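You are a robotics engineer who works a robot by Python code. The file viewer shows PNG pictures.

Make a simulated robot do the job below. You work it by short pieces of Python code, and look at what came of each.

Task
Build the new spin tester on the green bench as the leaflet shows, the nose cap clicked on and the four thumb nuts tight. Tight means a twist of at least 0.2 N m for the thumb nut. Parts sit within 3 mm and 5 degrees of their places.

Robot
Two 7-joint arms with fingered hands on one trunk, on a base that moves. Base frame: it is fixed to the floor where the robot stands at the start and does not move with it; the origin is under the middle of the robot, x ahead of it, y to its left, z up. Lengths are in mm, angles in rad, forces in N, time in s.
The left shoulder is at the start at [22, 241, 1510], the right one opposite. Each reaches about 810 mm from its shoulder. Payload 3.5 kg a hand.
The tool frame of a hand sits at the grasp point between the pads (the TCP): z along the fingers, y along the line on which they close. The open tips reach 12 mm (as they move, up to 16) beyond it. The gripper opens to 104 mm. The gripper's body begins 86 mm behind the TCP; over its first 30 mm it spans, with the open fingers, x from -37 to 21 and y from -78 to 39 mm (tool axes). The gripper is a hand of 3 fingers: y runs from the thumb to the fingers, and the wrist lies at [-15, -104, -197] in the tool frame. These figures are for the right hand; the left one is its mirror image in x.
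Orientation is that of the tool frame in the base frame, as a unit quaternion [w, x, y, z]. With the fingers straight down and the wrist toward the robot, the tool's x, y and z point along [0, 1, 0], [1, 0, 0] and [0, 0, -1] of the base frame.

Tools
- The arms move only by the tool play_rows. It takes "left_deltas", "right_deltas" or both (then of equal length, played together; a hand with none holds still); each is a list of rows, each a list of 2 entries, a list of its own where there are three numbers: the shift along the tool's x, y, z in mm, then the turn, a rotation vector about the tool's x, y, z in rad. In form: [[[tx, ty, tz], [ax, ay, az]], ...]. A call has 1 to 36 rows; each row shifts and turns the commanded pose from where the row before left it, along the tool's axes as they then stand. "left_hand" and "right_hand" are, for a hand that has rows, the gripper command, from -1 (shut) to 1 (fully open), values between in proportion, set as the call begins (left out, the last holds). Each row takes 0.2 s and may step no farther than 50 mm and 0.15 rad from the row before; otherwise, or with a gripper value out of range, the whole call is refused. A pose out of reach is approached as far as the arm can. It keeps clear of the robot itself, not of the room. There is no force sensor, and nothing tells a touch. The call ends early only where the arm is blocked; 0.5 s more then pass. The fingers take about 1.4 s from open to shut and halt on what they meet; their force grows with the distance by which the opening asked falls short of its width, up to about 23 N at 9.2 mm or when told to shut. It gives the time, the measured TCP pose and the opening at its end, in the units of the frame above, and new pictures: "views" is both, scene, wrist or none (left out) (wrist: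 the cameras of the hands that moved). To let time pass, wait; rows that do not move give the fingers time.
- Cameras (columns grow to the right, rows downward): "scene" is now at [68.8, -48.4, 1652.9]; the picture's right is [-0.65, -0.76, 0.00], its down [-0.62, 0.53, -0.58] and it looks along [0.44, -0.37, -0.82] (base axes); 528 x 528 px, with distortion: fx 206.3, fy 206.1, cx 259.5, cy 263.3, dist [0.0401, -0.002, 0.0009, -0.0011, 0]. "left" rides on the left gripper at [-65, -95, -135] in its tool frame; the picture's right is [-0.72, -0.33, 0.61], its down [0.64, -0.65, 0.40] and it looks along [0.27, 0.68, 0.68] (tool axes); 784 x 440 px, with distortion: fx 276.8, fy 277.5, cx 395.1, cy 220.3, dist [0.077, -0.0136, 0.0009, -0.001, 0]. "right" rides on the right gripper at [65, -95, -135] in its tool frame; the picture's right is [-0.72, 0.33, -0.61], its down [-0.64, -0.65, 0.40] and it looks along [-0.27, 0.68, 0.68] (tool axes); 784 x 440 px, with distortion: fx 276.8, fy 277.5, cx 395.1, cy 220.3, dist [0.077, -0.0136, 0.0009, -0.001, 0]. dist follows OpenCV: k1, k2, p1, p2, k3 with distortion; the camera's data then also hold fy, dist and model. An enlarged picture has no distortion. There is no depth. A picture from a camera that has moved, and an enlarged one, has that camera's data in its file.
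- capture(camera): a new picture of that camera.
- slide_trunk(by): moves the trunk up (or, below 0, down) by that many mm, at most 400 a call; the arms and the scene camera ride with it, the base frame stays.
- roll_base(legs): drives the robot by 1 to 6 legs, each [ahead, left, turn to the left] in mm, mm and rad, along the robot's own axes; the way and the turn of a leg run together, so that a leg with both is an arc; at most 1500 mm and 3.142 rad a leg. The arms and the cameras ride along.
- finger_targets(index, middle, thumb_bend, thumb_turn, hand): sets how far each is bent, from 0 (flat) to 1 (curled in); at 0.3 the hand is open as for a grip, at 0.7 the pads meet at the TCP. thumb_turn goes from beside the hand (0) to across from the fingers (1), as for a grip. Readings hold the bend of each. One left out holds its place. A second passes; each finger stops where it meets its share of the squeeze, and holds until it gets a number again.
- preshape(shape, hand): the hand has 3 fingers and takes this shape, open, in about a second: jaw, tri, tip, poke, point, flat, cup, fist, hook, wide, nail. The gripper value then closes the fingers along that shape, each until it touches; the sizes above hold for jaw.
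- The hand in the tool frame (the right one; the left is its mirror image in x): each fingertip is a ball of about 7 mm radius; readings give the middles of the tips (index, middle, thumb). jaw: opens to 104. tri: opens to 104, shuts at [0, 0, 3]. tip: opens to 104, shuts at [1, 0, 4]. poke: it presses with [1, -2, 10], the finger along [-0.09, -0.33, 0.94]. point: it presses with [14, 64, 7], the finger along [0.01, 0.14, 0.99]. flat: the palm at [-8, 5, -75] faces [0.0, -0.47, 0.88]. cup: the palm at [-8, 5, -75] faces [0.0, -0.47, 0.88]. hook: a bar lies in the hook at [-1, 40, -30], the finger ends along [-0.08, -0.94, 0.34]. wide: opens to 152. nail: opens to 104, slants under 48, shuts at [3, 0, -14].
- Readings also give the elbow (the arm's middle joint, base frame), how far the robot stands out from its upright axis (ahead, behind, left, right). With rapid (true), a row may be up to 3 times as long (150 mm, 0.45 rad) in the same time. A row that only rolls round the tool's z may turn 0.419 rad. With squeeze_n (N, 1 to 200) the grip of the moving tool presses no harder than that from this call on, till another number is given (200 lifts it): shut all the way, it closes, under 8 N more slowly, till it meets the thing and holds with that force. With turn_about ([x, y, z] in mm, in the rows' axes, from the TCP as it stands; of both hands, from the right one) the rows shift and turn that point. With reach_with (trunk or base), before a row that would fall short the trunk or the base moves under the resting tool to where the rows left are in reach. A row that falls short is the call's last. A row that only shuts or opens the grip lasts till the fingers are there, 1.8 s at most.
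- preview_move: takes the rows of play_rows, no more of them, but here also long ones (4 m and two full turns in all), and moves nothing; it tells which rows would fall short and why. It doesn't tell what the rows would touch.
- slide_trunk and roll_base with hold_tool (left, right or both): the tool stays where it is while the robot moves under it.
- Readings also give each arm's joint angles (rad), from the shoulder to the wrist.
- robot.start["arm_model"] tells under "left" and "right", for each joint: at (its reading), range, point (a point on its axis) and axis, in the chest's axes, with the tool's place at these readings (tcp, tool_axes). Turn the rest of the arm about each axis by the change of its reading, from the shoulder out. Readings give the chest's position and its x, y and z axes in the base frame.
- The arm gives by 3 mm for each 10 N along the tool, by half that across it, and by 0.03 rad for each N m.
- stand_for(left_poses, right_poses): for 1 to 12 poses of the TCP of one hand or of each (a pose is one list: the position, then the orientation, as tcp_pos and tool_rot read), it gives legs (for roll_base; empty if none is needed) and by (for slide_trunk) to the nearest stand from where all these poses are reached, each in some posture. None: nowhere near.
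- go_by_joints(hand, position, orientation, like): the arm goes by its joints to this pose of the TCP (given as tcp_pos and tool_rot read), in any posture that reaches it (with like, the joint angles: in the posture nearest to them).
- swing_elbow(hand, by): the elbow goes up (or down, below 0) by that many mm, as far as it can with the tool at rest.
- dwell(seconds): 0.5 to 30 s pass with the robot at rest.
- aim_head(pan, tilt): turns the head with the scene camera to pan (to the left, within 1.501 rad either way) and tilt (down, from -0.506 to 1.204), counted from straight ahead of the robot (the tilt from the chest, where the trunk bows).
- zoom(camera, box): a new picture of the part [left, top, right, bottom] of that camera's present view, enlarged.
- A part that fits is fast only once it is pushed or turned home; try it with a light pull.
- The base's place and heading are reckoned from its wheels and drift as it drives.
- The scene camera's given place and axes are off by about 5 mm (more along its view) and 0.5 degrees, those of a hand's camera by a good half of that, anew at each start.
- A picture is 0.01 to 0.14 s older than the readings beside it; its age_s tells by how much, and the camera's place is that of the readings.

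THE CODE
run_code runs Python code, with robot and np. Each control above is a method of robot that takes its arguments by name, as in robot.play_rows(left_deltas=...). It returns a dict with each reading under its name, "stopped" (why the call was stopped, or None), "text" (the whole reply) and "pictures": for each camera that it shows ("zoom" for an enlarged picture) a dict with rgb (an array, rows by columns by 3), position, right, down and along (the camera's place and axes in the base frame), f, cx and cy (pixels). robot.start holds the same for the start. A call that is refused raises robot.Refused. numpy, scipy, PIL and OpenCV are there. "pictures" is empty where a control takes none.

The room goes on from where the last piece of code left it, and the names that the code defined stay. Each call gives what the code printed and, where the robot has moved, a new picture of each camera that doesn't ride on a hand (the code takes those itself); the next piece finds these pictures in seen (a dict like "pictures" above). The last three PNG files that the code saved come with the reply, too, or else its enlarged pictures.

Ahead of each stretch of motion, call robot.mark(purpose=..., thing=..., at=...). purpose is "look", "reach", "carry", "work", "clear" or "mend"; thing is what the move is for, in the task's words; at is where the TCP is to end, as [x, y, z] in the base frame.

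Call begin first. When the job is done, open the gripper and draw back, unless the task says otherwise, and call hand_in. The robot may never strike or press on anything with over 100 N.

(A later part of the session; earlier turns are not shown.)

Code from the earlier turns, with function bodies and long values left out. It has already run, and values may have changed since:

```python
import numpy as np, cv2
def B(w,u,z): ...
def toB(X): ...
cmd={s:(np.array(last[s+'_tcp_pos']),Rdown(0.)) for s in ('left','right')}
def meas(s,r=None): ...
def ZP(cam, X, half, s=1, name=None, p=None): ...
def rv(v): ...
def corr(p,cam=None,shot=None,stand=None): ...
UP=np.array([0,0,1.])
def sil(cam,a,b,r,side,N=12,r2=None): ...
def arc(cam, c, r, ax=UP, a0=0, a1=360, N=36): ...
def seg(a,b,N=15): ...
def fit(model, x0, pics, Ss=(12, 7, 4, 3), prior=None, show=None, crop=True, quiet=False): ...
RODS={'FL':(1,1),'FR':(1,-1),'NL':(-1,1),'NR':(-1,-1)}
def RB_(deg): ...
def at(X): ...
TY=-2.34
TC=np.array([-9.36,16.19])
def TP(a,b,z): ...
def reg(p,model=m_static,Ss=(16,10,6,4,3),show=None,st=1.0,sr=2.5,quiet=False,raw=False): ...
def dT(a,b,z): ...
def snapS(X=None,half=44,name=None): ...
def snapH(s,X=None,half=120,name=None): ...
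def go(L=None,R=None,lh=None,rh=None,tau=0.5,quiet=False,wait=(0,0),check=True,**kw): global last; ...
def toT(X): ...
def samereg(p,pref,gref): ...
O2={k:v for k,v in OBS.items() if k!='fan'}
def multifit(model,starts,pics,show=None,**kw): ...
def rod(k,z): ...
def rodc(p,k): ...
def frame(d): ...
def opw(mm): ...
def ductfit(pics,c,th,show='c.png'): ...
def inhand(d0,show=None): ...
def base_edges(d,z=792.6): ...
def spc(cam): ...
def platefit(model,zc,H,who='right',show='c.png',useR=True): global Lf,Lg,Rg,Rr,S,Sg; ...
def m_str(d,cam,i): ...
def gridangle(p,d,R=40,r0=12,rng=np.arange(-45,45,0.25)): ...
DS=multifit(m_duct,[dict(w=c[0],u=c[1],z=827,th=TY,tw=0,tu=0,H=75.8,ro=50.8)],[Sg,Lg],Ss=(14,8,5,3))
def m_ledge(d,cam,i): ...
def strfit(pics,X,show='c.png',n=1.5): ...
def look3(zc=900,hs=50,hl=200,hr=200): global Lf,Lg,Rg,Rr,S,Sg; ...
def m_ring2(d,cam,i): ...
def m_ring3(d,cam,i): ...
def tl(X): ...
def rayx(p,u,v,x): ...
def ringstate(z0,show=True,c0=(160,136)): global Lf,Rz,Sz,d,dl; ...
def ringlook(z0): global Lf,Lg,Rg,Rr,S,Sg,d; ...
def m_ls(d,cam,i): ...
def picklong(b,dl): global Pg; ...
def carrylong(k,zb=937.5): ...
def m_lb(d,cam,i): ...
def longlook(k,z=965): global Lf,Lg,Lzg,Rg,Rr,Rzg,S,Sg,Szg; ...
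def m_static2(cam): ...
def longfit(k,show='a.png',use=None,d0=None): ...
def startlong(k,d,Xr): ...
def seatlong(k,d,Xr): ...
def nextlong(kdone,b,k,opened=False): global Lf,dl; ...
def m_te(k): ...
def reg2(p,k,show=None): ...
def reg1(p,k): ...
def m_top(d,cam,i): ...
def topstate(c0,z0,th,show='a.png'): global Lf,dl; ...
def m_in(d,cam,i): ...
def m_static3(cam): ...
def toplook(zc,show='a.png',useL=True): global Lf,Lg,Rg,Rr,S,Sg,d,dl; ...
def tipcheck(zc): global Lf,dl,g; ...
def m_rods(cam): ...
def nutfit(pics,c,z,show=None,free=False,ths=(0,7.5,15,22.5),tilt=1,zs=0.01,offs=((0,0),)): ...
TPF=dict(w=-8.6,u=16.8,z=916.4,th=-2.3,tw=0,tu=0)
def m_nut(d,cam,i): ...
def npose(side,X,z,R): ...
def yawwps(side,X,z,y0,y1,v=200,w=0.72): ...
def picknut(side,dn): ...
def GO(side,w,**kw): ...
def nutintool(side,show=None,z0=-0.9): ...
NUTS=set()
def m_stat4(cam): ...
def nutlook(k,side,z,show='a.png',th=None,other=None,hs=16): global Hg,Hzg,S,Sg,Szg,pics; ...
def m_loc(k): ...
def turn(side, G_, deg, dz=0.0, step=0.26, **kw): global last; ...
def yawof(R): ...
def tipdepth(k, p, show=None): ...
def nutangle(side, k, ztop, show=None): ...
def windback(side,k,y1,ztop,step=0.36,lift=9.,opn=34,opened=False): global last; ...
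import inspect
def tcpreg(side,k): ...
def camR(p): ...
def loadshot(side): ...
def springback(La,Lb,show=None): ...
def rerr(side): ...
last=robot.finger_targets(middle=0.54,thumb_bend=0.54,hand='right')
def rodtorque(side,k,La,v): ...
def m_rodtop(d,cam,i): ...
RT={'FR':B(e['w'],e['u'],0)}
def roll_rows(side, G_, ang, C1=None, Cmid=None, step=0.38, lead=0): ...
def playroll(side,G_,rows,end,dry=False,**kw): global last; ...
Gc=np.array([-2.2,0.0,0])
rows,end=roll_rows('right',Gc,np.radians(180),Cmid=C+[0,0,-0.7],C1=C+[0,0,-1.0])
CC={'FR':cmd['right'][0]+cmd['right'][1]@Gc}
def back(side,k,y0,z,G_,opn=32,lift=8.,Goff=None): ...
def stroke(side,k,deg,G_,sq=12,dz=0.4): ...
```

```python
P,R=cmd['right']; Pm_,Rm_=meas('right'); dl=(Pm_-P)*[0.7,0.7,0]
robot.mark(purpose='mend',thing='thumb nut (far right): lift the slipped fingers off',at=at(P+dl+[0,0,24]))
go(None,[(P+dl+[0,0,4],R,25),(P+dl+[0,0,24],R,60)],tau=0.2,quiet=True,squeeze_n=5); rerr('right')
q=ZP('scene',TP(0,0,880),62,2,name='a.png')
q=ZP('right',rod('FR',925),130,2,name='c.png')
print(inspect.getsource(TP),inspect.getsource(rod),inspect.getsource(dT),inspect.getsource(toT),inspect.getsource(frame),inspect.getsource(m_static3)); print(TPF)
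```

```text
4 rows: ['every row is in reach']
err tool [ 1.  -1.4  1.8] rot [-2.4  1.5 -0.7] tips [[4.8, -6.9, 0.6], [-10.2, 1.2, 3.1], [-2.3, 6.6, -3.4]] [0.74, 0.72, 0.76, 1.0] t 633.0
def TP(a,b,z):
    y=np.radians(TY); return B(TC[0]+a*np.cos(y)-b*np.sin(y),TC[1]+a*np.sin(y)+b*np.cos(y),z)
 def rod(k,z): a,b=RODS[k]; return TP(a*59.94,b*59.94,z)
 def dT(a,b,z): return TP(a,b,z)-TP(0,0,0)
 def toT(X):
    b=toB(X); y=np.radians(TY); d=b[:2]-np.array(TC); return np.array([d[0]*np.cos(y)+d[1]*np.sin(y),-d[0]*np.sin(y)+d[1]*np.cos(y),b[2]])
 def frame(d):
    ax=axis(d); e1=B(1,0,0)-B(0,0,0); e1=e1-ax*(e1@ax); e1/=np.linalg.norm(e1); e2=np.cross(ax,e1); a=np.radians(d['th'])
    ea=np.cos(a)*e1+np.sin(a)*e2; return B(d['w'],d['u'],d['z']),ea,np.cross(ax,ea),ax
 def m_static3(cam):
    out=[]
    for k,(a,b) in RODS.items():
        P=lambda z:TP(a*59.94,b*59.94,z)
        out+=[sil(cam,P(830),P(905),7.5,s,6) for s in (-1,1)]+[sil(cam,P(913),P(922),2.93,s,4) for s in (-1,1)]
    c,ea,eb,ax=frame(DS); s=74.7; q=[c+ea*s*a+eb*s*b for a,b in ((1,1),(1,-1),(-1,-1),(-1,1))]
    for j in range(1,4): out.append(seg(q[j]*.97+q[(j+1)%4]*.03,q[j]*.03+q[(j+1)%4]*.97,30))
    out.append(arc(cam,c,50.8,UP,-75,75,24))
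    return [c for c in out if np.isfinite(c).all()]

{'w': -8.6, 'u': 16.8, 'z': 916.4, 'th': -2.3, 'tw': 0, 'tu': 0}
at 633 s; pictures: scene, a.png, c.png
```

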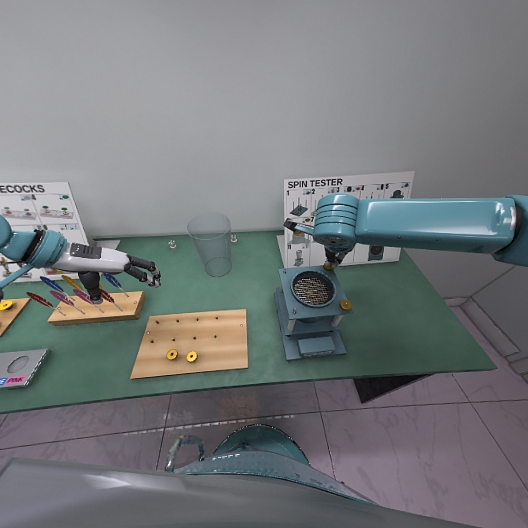

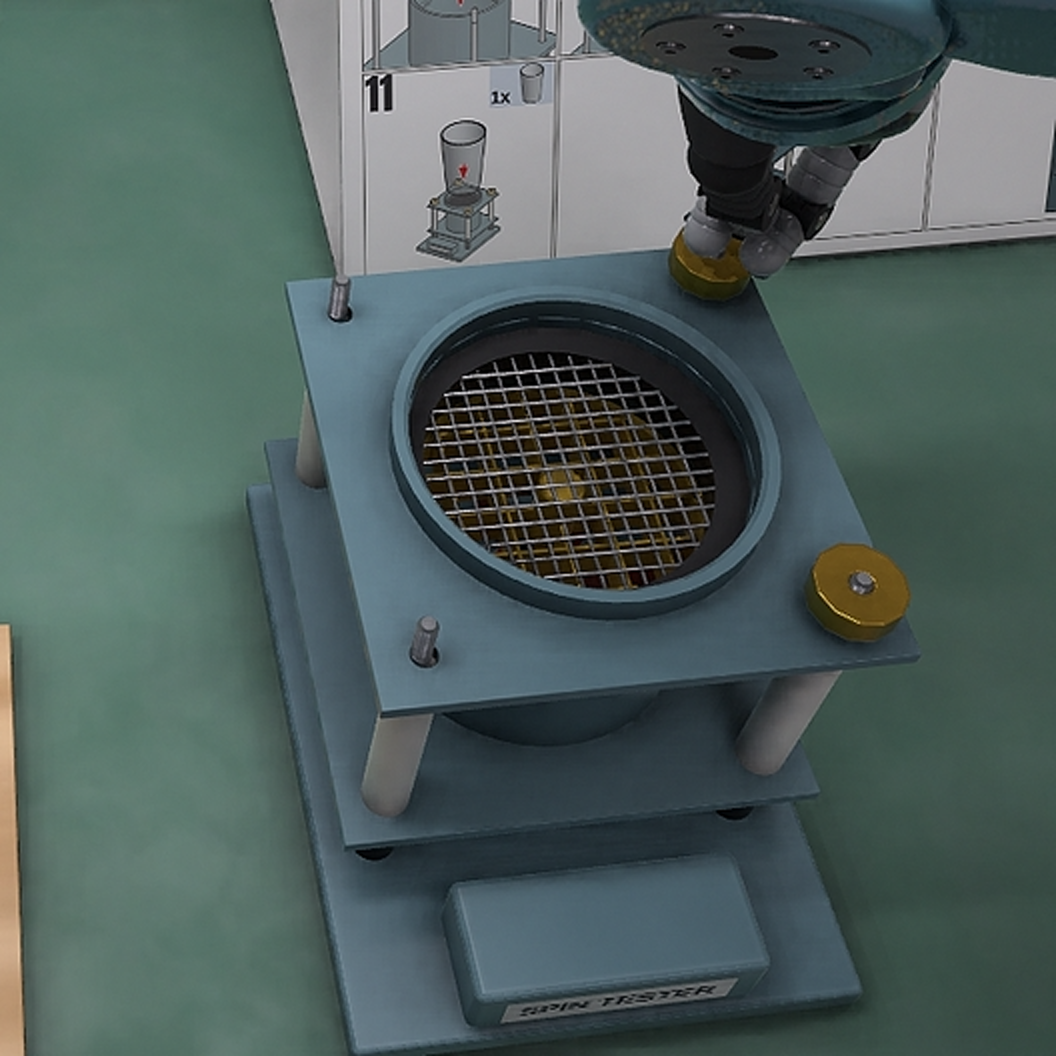

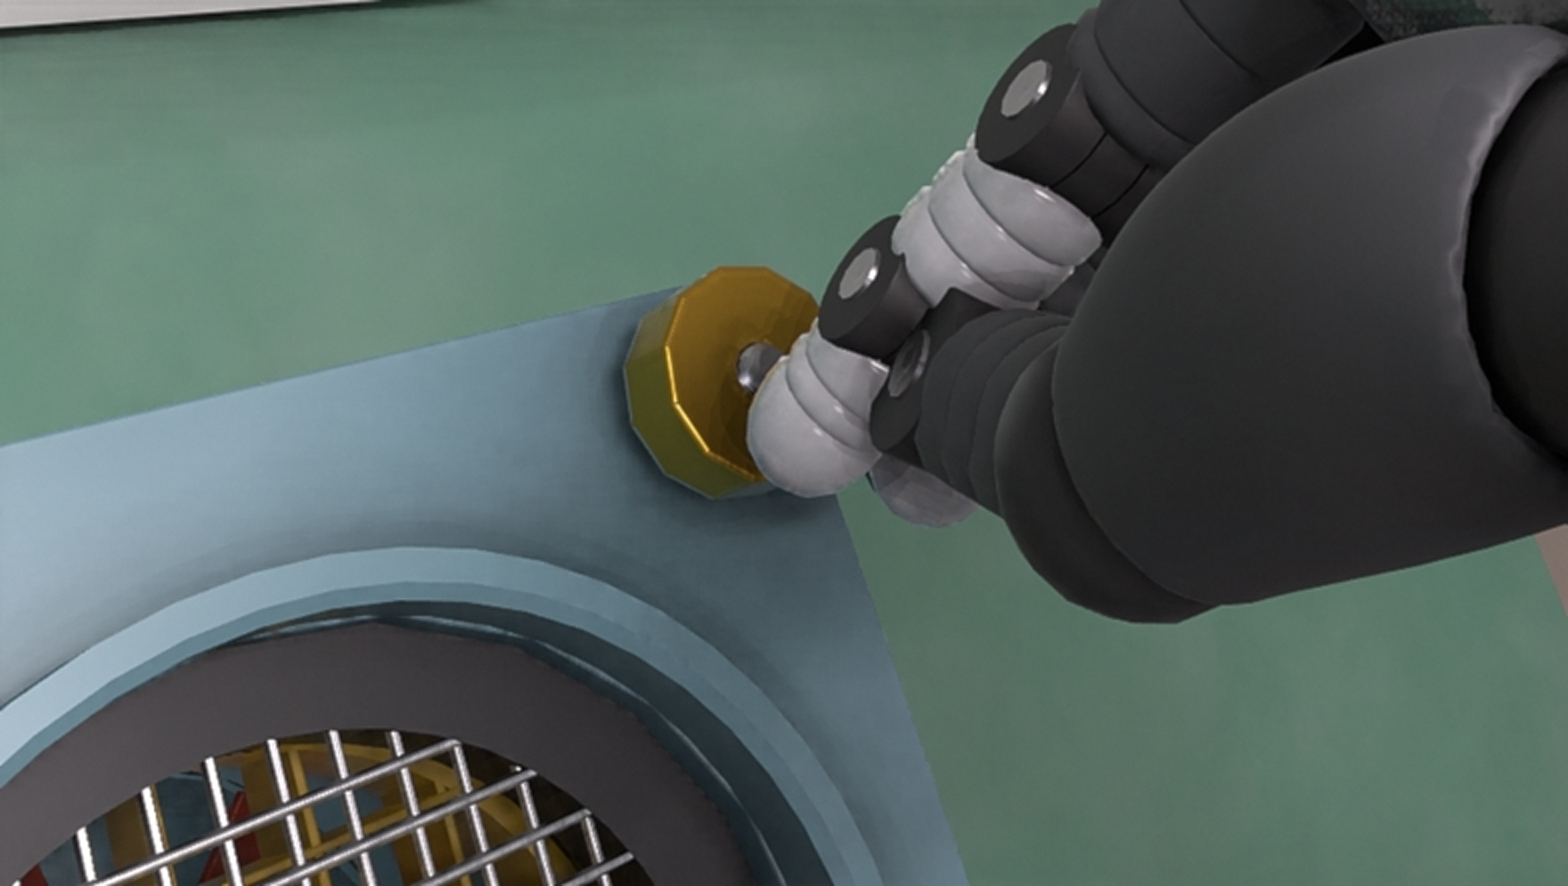

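```python
NUTS.add('FR')
def moved(d):
    c0=TP(0,0,0); Rz=rv([0,0,np.radians(d['dth'])]); t=B(d['dw'],d['du'],0)-B(0,0,0); return Rz,c0,t
def m_moved(d,cam,i):
    Rz,c0,t=moved(d); cam0=Rz.T@(np.array(cam)-c0-t)+c0
    return [(c-c0)@Rz.T+c0+t for c in m_stat4(cam0)]
def findtester(hands=('left','right'),starts=None,show='a.png'):
    ps=[corr(snapS(TP(0,0,910),56))]+[corr(snapH(s,TP(0,0,915),120 if s=='left' else 220)) for s in hands]
    st=starts or [dict(dw=0,du=0,dth=0)]
    d=multifit(m_moved,st,ps[:1],Ss=(40,28,18,10,6,4,3),show=show)
    for p_ in ps[1:]: print(p_['cam'],{k:round(float(v),2) for k,v in fit(m_moved,d,[p_],Ss=(30,20,12,7,4,3),quiet=True).items()})
    return d,ps
dm,ps=findtester(starts=[dict(dw=a,du=b,dth=t) for a in (0,4,8) for b in (-3,1,5) for t in (3,5,7)])
print(dm)
```

```text
0.84 {'dw': 4.7, 'du': -2.9, 'dth': 4.4}
0.84 {'dw': 4.7, 'du': -2.9, 'dth': 4.4}
0.84 {'dw': 4.7, 'du': -2.9, 'dth': 4.4}
left {'dw': 5.73, 'du': -5.72, 'dth': 4.8}
right {'dw': 3.76, 'du': -2.0, 'dth': 4.52}
{'dw': np.float64(4.713312650169427), 'du': np.float64(-2.8615836002175574), 'dth': np.float64(4.427163658371539)}
at 633 s; pictures: a.png
```

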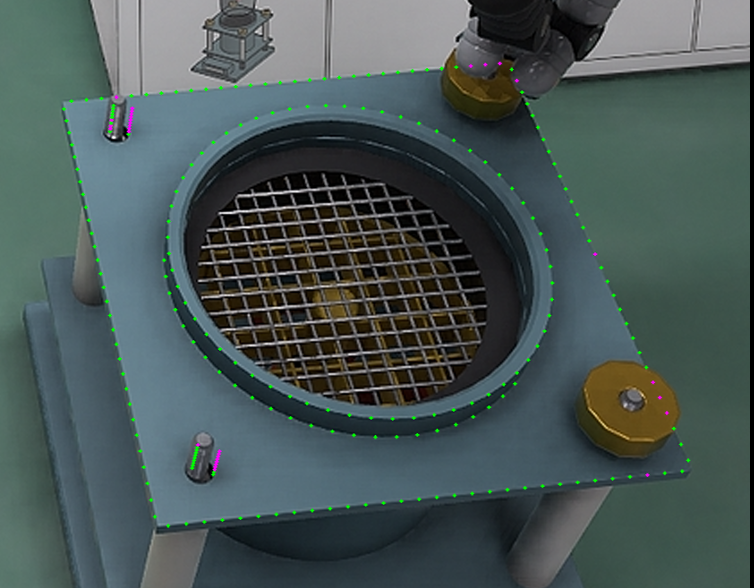

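```python
def applymove(d):
    global TC,TY,TPF,DS
    Rz,c0,t=moved(d); f=lambda X:Rz@(np.array(X)-c0)+c0+t
    for D in (TPF,DS):
        b=toB(f(B(D['w'],D['u'],0))); D['w'],D['u']=b[0],b[1]; D['th']=D.get('th',0)+d['dth']
    for k in O2:
        if k not in ('tube','f1','f2'): O2[k]=(f(O2[k][0]),)+tuple(O2[k][1:])
    for D in (RT,CC):
        for k in D: D[k]=f(D[k])
    TC=(TC[0]+d['dw'],TC[1]+d['du']); TY=TY+d['dth']
applymove(dict(dw=4.4,du=-2.6,dth=4.45)); print(TC,TY,TPF)
def m_plate(cam):
    c,ea,eb,ax=frame(TPF); h=74.9; out=[]
    for e1,e2 in ((ea,eb),(eb,-ea),(-ea,-eb),(-eb,ea)): out.append(seg(c+e1*h-e2*(h-3),c+e1*h+e2*(h-3),30))
    return out+[arc(cam,c+ax*10.2,55.9,ax,0,355,60),arc(cam,c,55.9,ax,-70,70,24)]
def measrod(k,cams=('scene','left'),show=None):
    ps=[]
    for cm in cams:
        Wd=snapS(TP(0,0,910),56) if cm=='scene' else snapH(cm,TP(0,0,915),120)
        Wg=reg(Wd,model=m_plate,Ss=(30,24,16,10,6,4,3),quiet=True)
        Zg=samereg(ZP(cm,rod(k,922),16 if cm=='scene' else 40,2),Wd,Wg); ps.append(reg(Zg,model=m_loc(k),raw=True,Ss=(10,6,4,3),quiet=True,st=0.3,sr=1))
    c=toB(rod(k,0))
    def m(d,cam,i):
        o=[arc(cam,B(d['w'],d['u'],932.4),1.95,UP,0,345,24)]
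        if k not in NUTS: o+=[sil(cam,B(d['w'],d['u'],918),B(d['w'],d['u'],930.5),2.95,s,14) for s in (-1,1)]
        return o
    e=multifit(m,[dict(w=c[0]+a,u=c[1]+b) for a in (-1,0,1) for b in (-1,0,1)],ps,Ss=(14,8,5,3),show=show)
    print(k,'offset from the model %.2f %.2f'%(e['w']-c[0],e['u']-c[1])); return B(e['w'],e['u'],0)
for k,nm in (('FL','a.png'),('NL','b.png')): RT[k]=measrod(k,show=nm)
RT['NR']=measrod('NR',cams=('scene',),show='c.png')
```

```text
(np.float64(-4.959999999999999), np.float64(13.590000000000002)) 2.1100000000000003 {'w': np.float64(-4.249620424618338), 'u': np.float64(14.257128817306327), 'z': 916.4, 'th': 2.1500000000000004, 'tw': 0, 'tu': 0}
0.455 {'w': 54.6, 'u': 75.6}
0.393 {'w': 51.9, 'u': 76.4}
0.393 {'w': 51.9, 'u': 76.4}
FL offset from the model 1.89 -0.10
0.541 {'w': -66.0, 'u': 72.9}
0.505 {'w': -65.8, 'u': 70.7}
0.367 {'w': -65.8, 'u': 71.4}
NL offset from the model 1.07 1.59
0.769 {'w': -60.9, 'u': -47.6}
0.769 {'w': -60.9, 'u': -47.6}
0.481 {'w': -63.1, 'u': -48.2}
NR offset from the model 1.74 0.94
at 633 s; pictures: a.png, b.png, c.png
```

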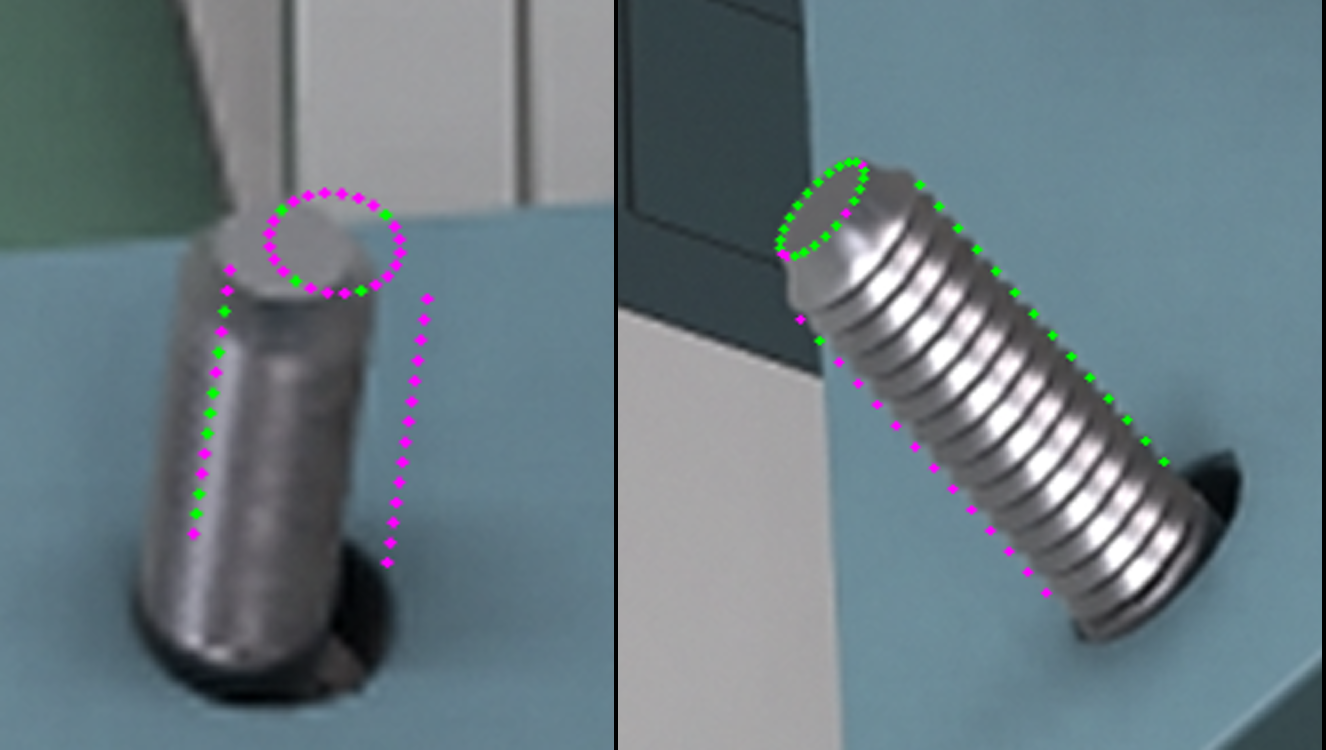

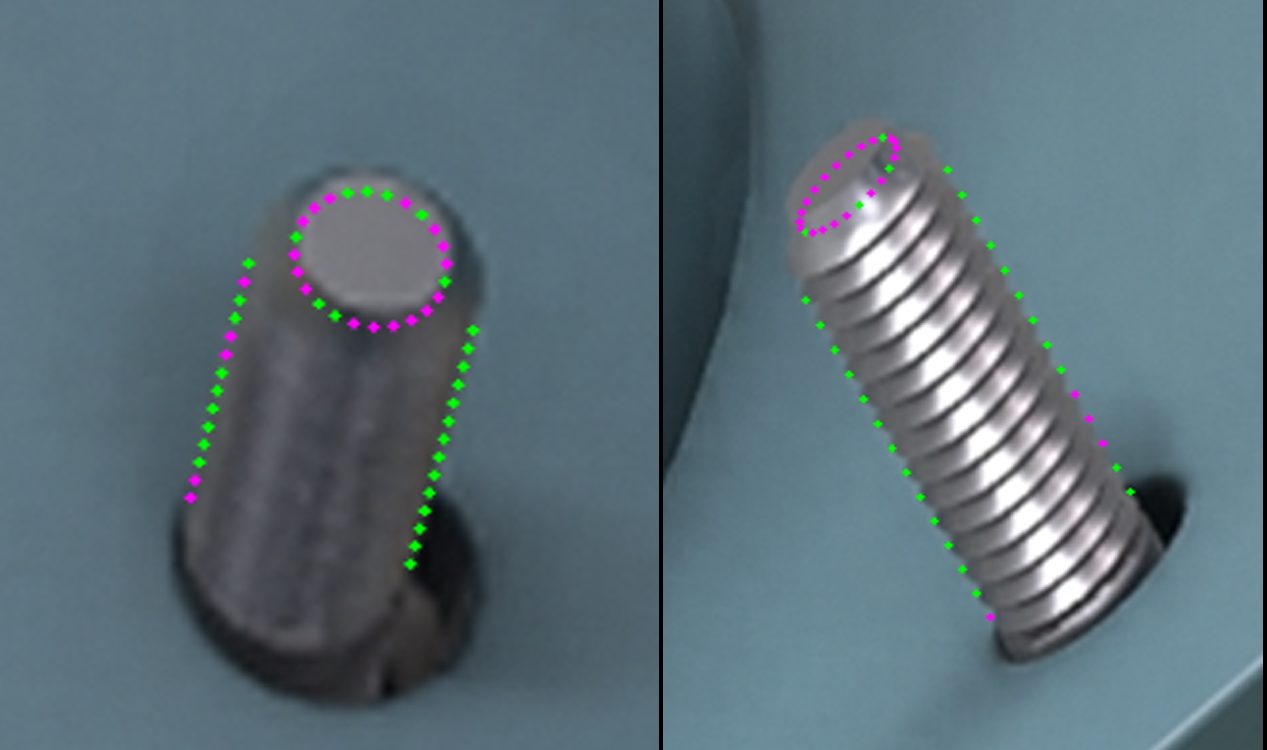

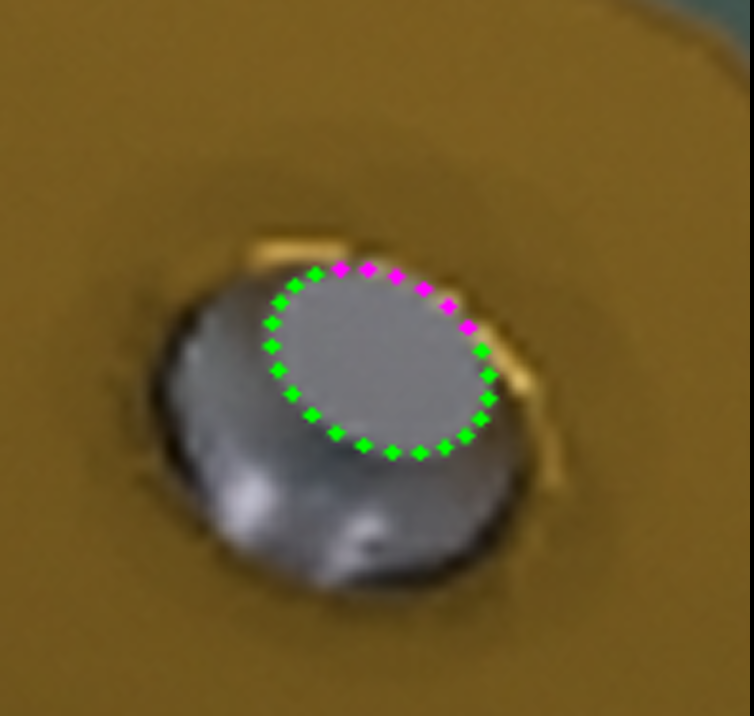

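```python
TC=(TC[0]+1.4,TC[1]+1.3)
for k in RODS: O2[k]=(rod(k,0),)+tuple(O2[k][1:])
P,R=cmd['right']; Pm_,Rm_=meas('right'); off=(Pm_-P); print('free offset',toB(B(0,0,0)+off).round(1))
CC['FR']=rod('FR',0)-off*[1,1,0]
G1=np.array([-7.0,1.0,0.]); R60=RB_(60)
Pt=np.r_[CC['FR'][:2],945]-R60@G1
robot.mark(purpose='reach',thing='thumb nut (far right): grip for the final twist',at=at(Pt-[0,0,15]))
C=P+R@G1
rows,end=roll_rows('right',G1,-np.radians(60-yawof(R)),Cmid=np.r_[CC['FR'][:2],950],C1=np.r_[CC['FR'][:2],944]); playroll('right',G1,rows,end,right_hand=opw(38),squeeze_n=200)
a0=nutangle('right','FR',930.2,show='a.png'); tcpreg('right','FR')
q=ZP('right',rod('FR',925),110,2,name='c.png')
```

```text
free offset [-0.2  1.7 -1.8]
Traceback (most recent call last):
  File "code305", line 9, in <module>
    rows,end=roll_rows('right',G1,-np.radians(60-yawof(R)),Cmid=np.r_[CC['FR'][:2],950],C1=np.r_[CC['FR'][:2],944]); playroll('right',G1,rows,end,right_hand=opw(38),squeeze_n=200)
                                                                                                                     ~~~~~~~~^^^^^^^^^^^^^^^^^^^^^^^^^^^^^^^^^^^^^^^^^^^^^^^^^^^^^^
  File "code289", line 22, in playroll
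    r=robot.play_rows(**{side+'_deltas':rows},turn_about=ta,**kw); last=r
Refused: row 4 steps farther than a row can; nothing moved
at 633 s; pictures: scene
```

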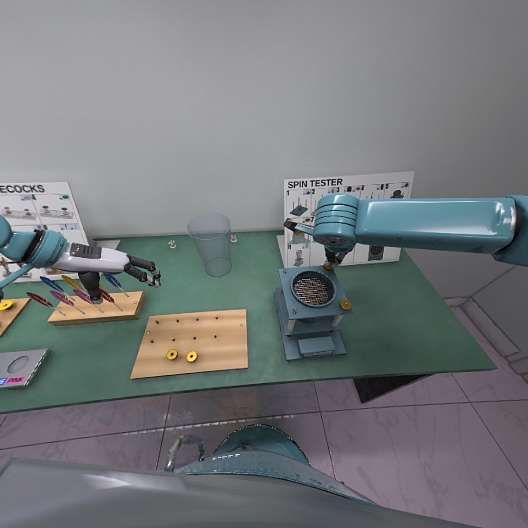

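```python
rows,end=roll_rows('right',Gc,-np.radians(60-yawof(R)),Cmid=np.r_[CC['FR'][:2],950],C1=np.r_[CC['FR'][:2],944]+R60@(Gc-G1)); playroll('right',Gc,rows,end,right_hand=opw(38),squeeze_n=200)
a0=nutangle('right','FR',930.2,show='a.png'); Preg=tcpreg('right','FR')
print('rod in tool',(meas('right')[1].T@(rod('FR',Preg[2])-Preg)).round(1))
q=ZP('right',rod('FR',925),110,2,name='c.png')
```

```text
yaw 60 err tool [1.9 0.5 1. ] rot [ 1.8 -0.8  0.7] tips [[5.5, 26.3, 4.2], [-10.8, 26.3, 4.1], [0.3, -27.4, 3.2]] [0.55, 0.55, 0.57, 1.0] t 635.4
nut angle 6.1 (score 0.43), to hand 6.1, tip depth -2.21 (score 0.67), seen offset 0.1 -0.7
cmd z 944.0, measured z 943.0, by the plate z 943.3; grip point off the rod [-5.6  1. ]
rod in tool [-7.8  0.7 -0. ]
at 635 s; pictures: scene, a.png, c.png
```

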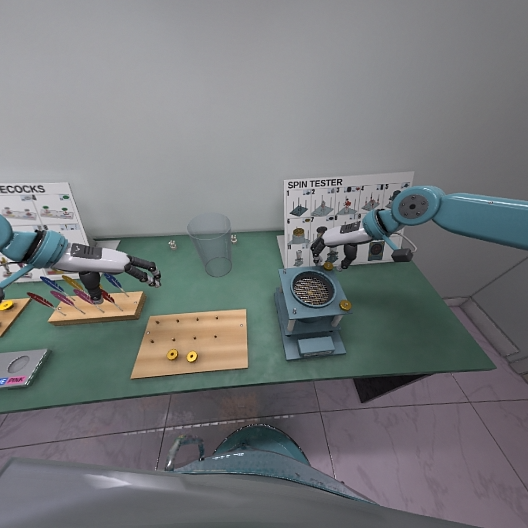

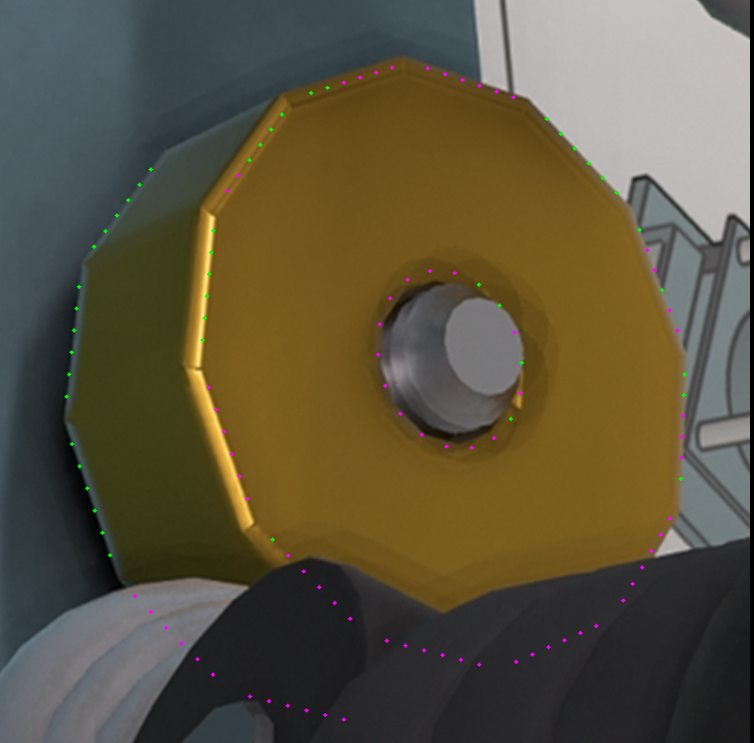

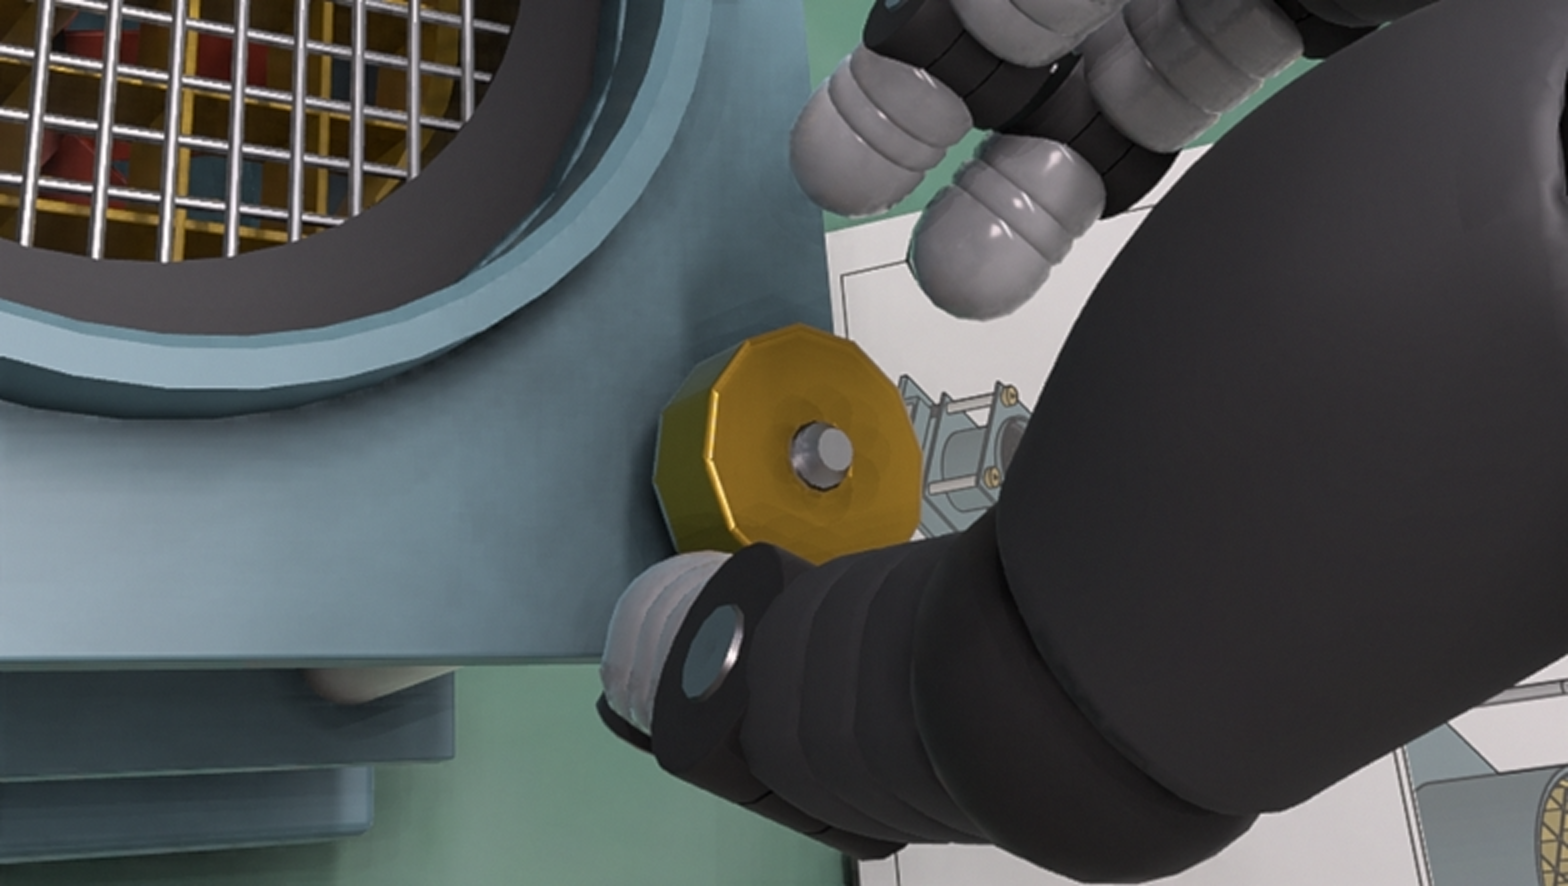

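```python
P,R=cmd['right']
go(None,[(P+R@[-0.5,0,0]+[0,0,-13.3],R,50)],tau=0.2,quiet=True); rerr('right'); Lf=loadshot('right')
robot.mark(purpose='work',thing='thumb nut (far right): final twist',at=at(cmd['right'][0]))
last=robot.finger_targets(middle=0.71,thumb_bend=0.70,hand='right'); rerr('right')
a1=nutangle('right','FR',930.2)
turn('right',G1,12); rerr('right')
a2=nutangle('right','FR',930.2,show='a.png')
q=ZP('right',rod('FR',925),110,2,name='c.png')
```

```text
3 rows: ['every row is in reach']
err tool [-0.6  0.5  0.9] rot [0.8 1.8 0.7] tips [[5.5, 26.3, 4.2], [-10.8, 26.3, 4.1], [0.3, -27.4, 3.2]] [0.55, 0.55, 0.57, 1.0] t 636.3
err tool [ 0.5  0.2 -0.5] rot [ 1.8 -0.8  0.7] tips [[5.5, 26.3, 4.2], [-10.3, 12.2, 5.3], [4.0, -9.6, 4.2]] [0.55, 0.65, 0.69, 1.0] t 637.6
nut angle 22.7 (score 0.25), to hand 22.7, tip depth -0.62 (score 0.11), seen offset 0.4 -0.3
yaw 48 err [-0.3  1.   1.2] rot [-3. -1.  5.] tips [[5.5, 26.3, 4.2], [-9.6, 13.4, 5.0], [-0.4, -12.1, 3.7]] t 638.7
err tool [ 1.   0.2 -1.2] rot [-2.7 -0.8  5.2] tips [[5.5, 26.3, 4.2], [-9.6, 13.4, 5.0], [-0.4, -12.1, 3.7]] [0.55, 0.65, 0.69, 1.0] t 638.7
nut angle 23.6 (score 0.24), to hand 5.3, tip depth -0.15 (score 0.19), seen offset 0.2 -1.1
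at 639 s; pictures: scene, a.png, c.png
```

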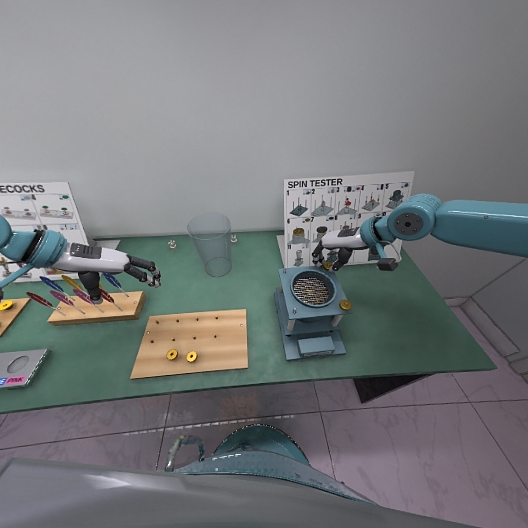

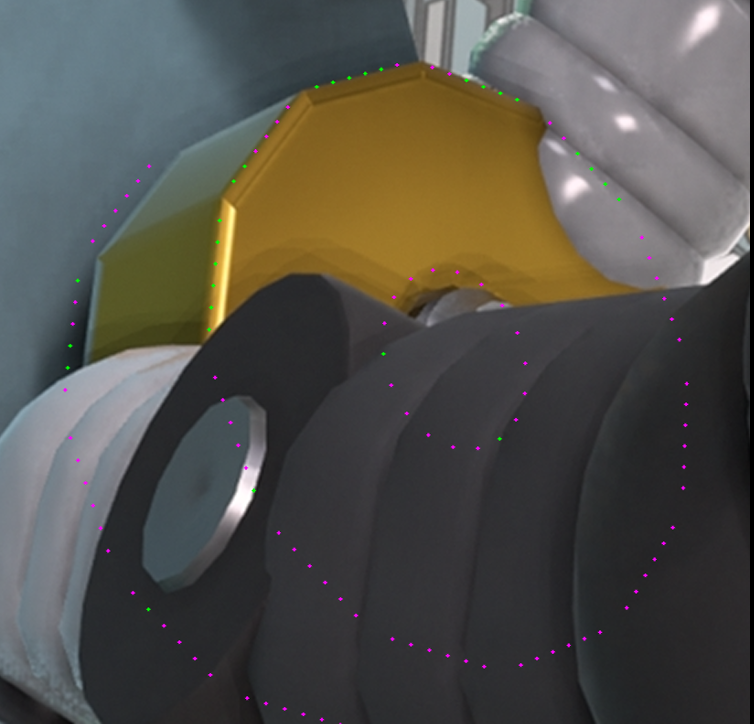

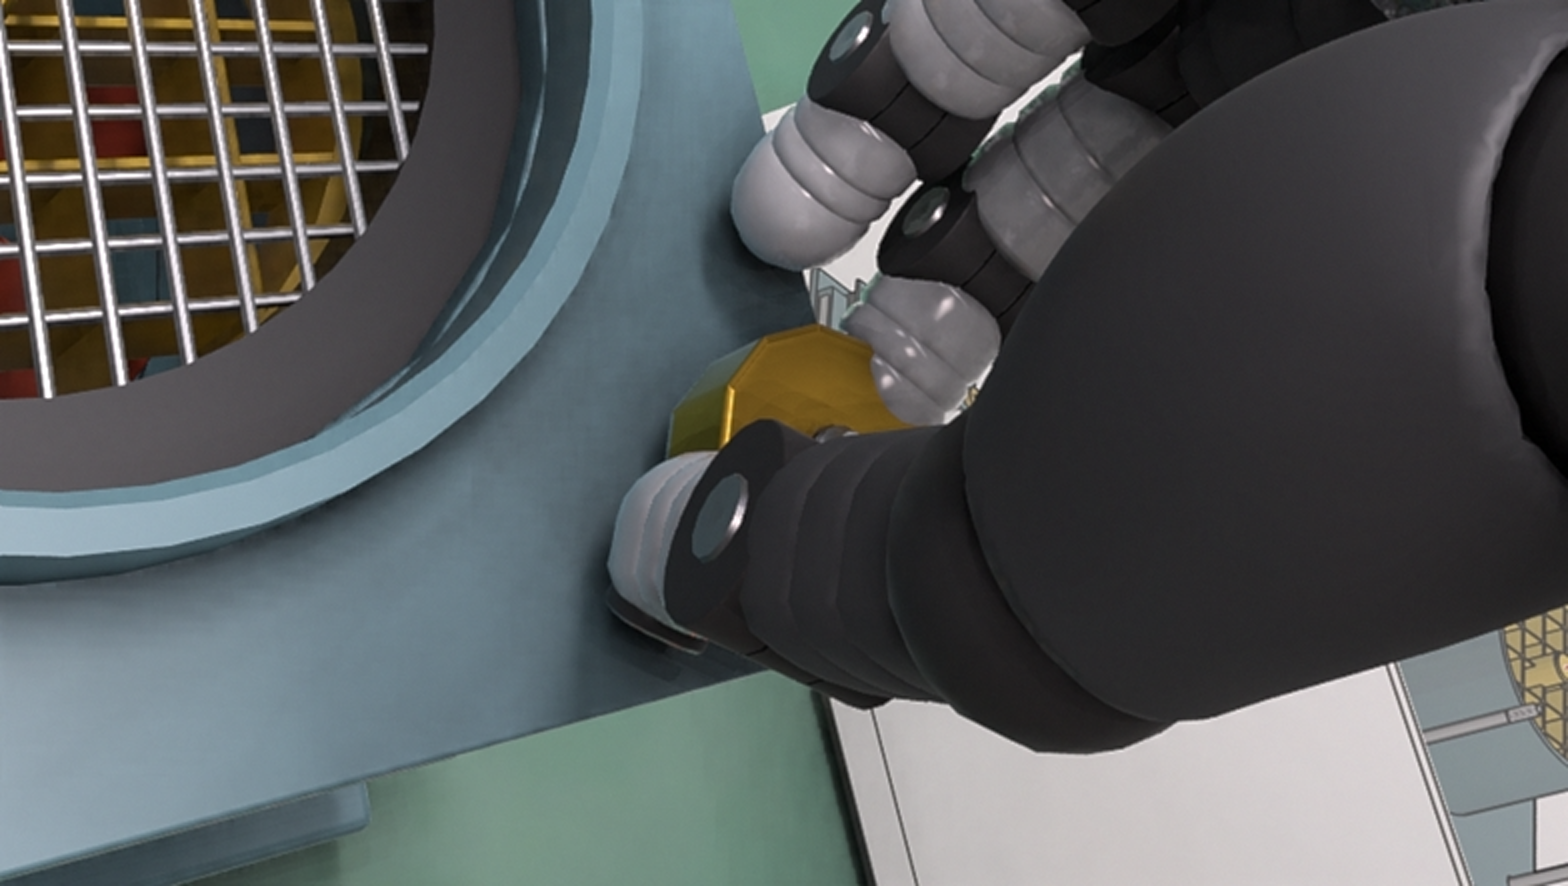

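```python
turn('right',G1,12); rerr('right')
a2=nutangle('right','FR',930.2,show='a.png'); La=loadshot('right')
```

```text
yaw 36 err [0.6 1.1 0.4] rot [ 2. -1.  3.] tips [[5.5, 26.3, 4.2], [-9.8, 12.4, 5.5], [-2.1, -13.9, 4.2]] t 639.7
err tool [ 0.8  0.9 -0.4] rot [ 1.6 -1.1  2.5] tips [[5.5, 26.3, 4.2], [-9.8, 12.4, 5.5], [-2.1, -13.9, 4.2]] [0.55, 0.66, 0.68, 1.0] t 639.7
nut angle 13.4 (score 0.32), to hand 7.3, tip depth 0.80 (score 0.17), seen offset -0.0 -0.1
at 640 s; pictures: scene, a.png
```

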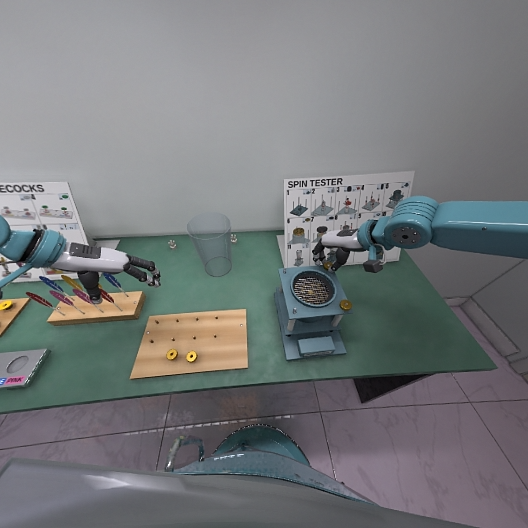

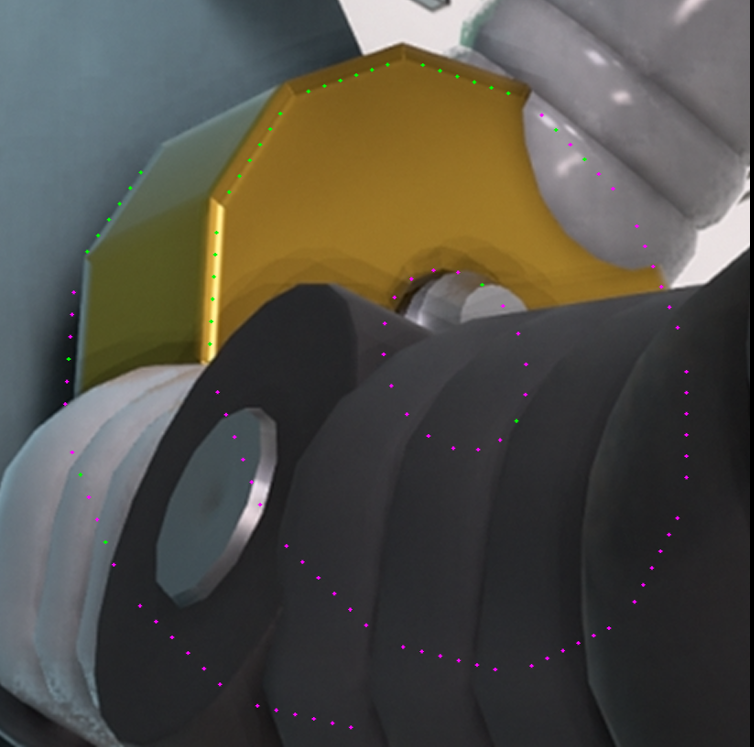

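```python
turn('right',G1,15); rerr('right')
a2=nutangle('right','FR',930.2,show='a.png'); La=loadshot('right')
```

```text
yaw 21 err [-0.5  2.   0.2] rot [-1. -1.  2.] tips [[5.5, 26.3, 4.2], [-10.7, 12.7, 5.0], [-3.2, -13.4, 4.2]] t 641.8
err tool [ 2.  -0.3 -0.2] rot [-1.4 -1.5  2.4] tips [[5.5, 26.3, 4.2], [-10.7, 12.7, 5.0], [-3.2, -13.4, 4.2]] [0.55, 0.65, 0.68, 1.0] t 641.8
nut angle 0.8 (score 0.25), to hand 9.7, tip depth -1.16 (score 0.43), seen offset 1.3 -1.4
at 643 s; pictures: scene, a.png
```

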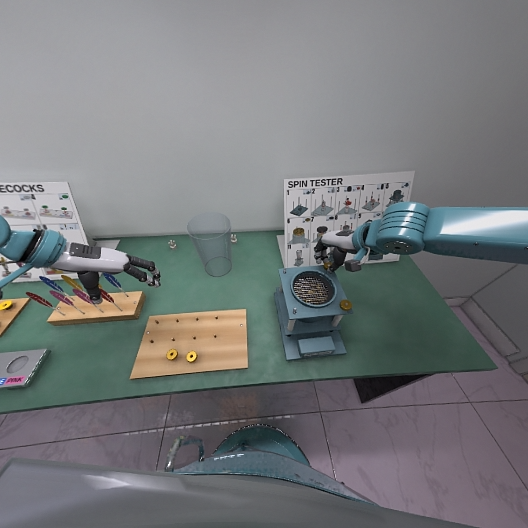

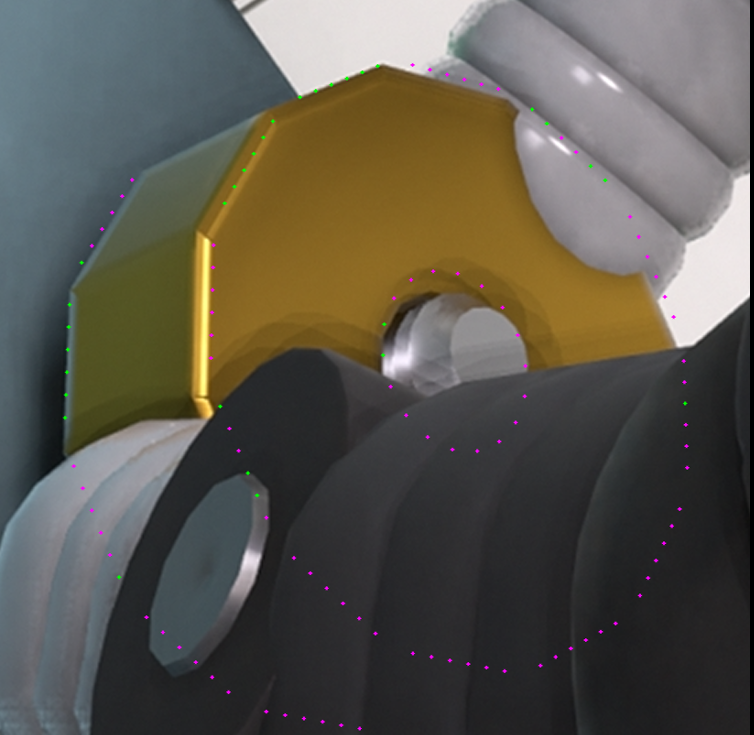

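```python
turn('right',G1,15); rerr('right')
a2=nutangle('right','FR',930.2,show='a.png'); La=loadshot('right')
dm,ps=findtester(hands=(),show='b.png')
```

```text
yaw 6 err [-2.1  1.6  1.2] rot [-3.  0. -3.] tips [[5.5, 26.3, 4.2], [-10.7, 12.7, 5.0], [-3.2, -13.4, 4.2]] t 644.1
err tool [ 1.2 -2.4 -1.2] rot [-2.8  0.3 -3.4] tips [[5.5, 26.3, 4.2], [-10.7, 12.7, 5.0], [-3.2, -13.4, 4.2]] [0.55, 0.64, 0.69, 1.0] t 644.1
nut angle 16.6 (score 0.29), to hand 10.8, tip depth 2.23 (score 0.36), seen offset -0.0 -0.4
0.891 {'dw': 0.3, 'du': -0.3, 'dth': -0.0}
at 651 s; pictures: scene, a.png, b.png
```

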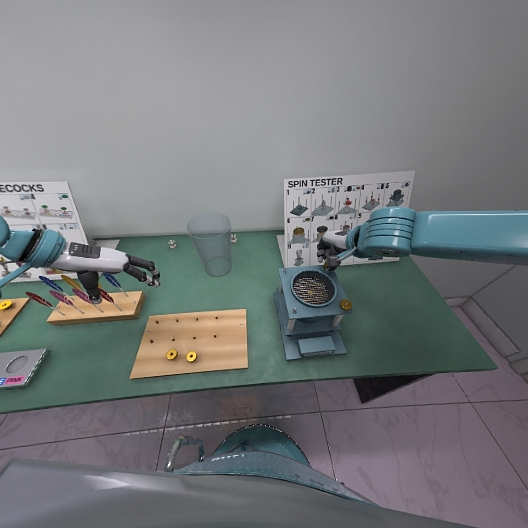

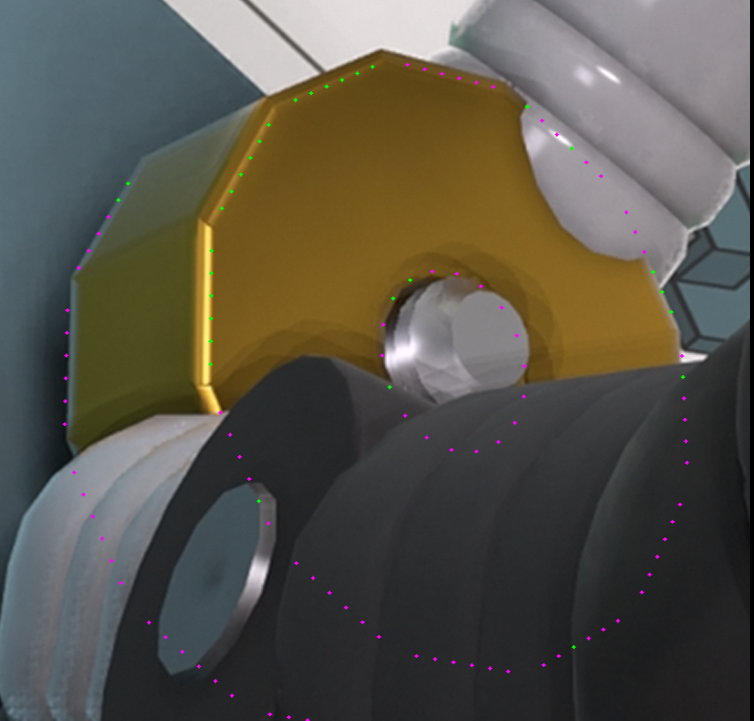

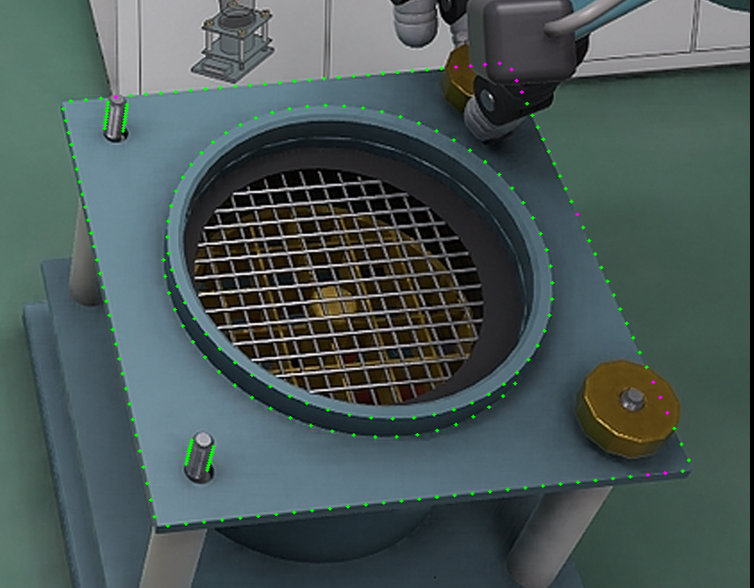

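```python
La=loadshot('right'); rerr('right')
last=robot.finger_targets(middle=0.56,thumb_bend=0.58,hand='right'); rerr('right')
Lc=loadshot('right'); v=springback(La,Lc); rodtorque('right','FR',La,v)
a2=nutangle('right','FR',930.1,show='a.png')
q=ZP('left',rod('FR',925),30,2,name='b.png')
q=ZP('right',rod('FR',925),110,2,name='c.png')
```

```text
err tool [ 1.2 -2.4 -1.2] rot [-2.8  0.3 -3.4] tips [[5.5, 26.3, 4.2], [-10.7, 12.7, 5.0], [-3.2, -13.4, 4.2]] [0.55, 0.64, 0.69, 1.0] t 644.1
err tool [0.9 0.4 2.5] rot [ 0.3  2.8 -0.6] tips [[5.5, 26.3, 4.2], [-11.1, 25.4, 3.3], [-6.9, -25.1, 2.1]] [0.55, 0.56, 0.55, 1.0] t 651.8
spring-back rot (mrad) [2.6 3.6 0.7] shift [ 0.9 -0.2 -1. ] n 160 median err 0.04 -> torque about z -0.02 Nm
side force 6 N, torque about the rod 0.01 Nm
nut angle 15.6 (score 0.52), to hand 9.6, tip depth 1.48 (score 0.39), seen offset 0.3 -0.6
at 652 s; pictures: scene, a.png, b.png, c.png
```

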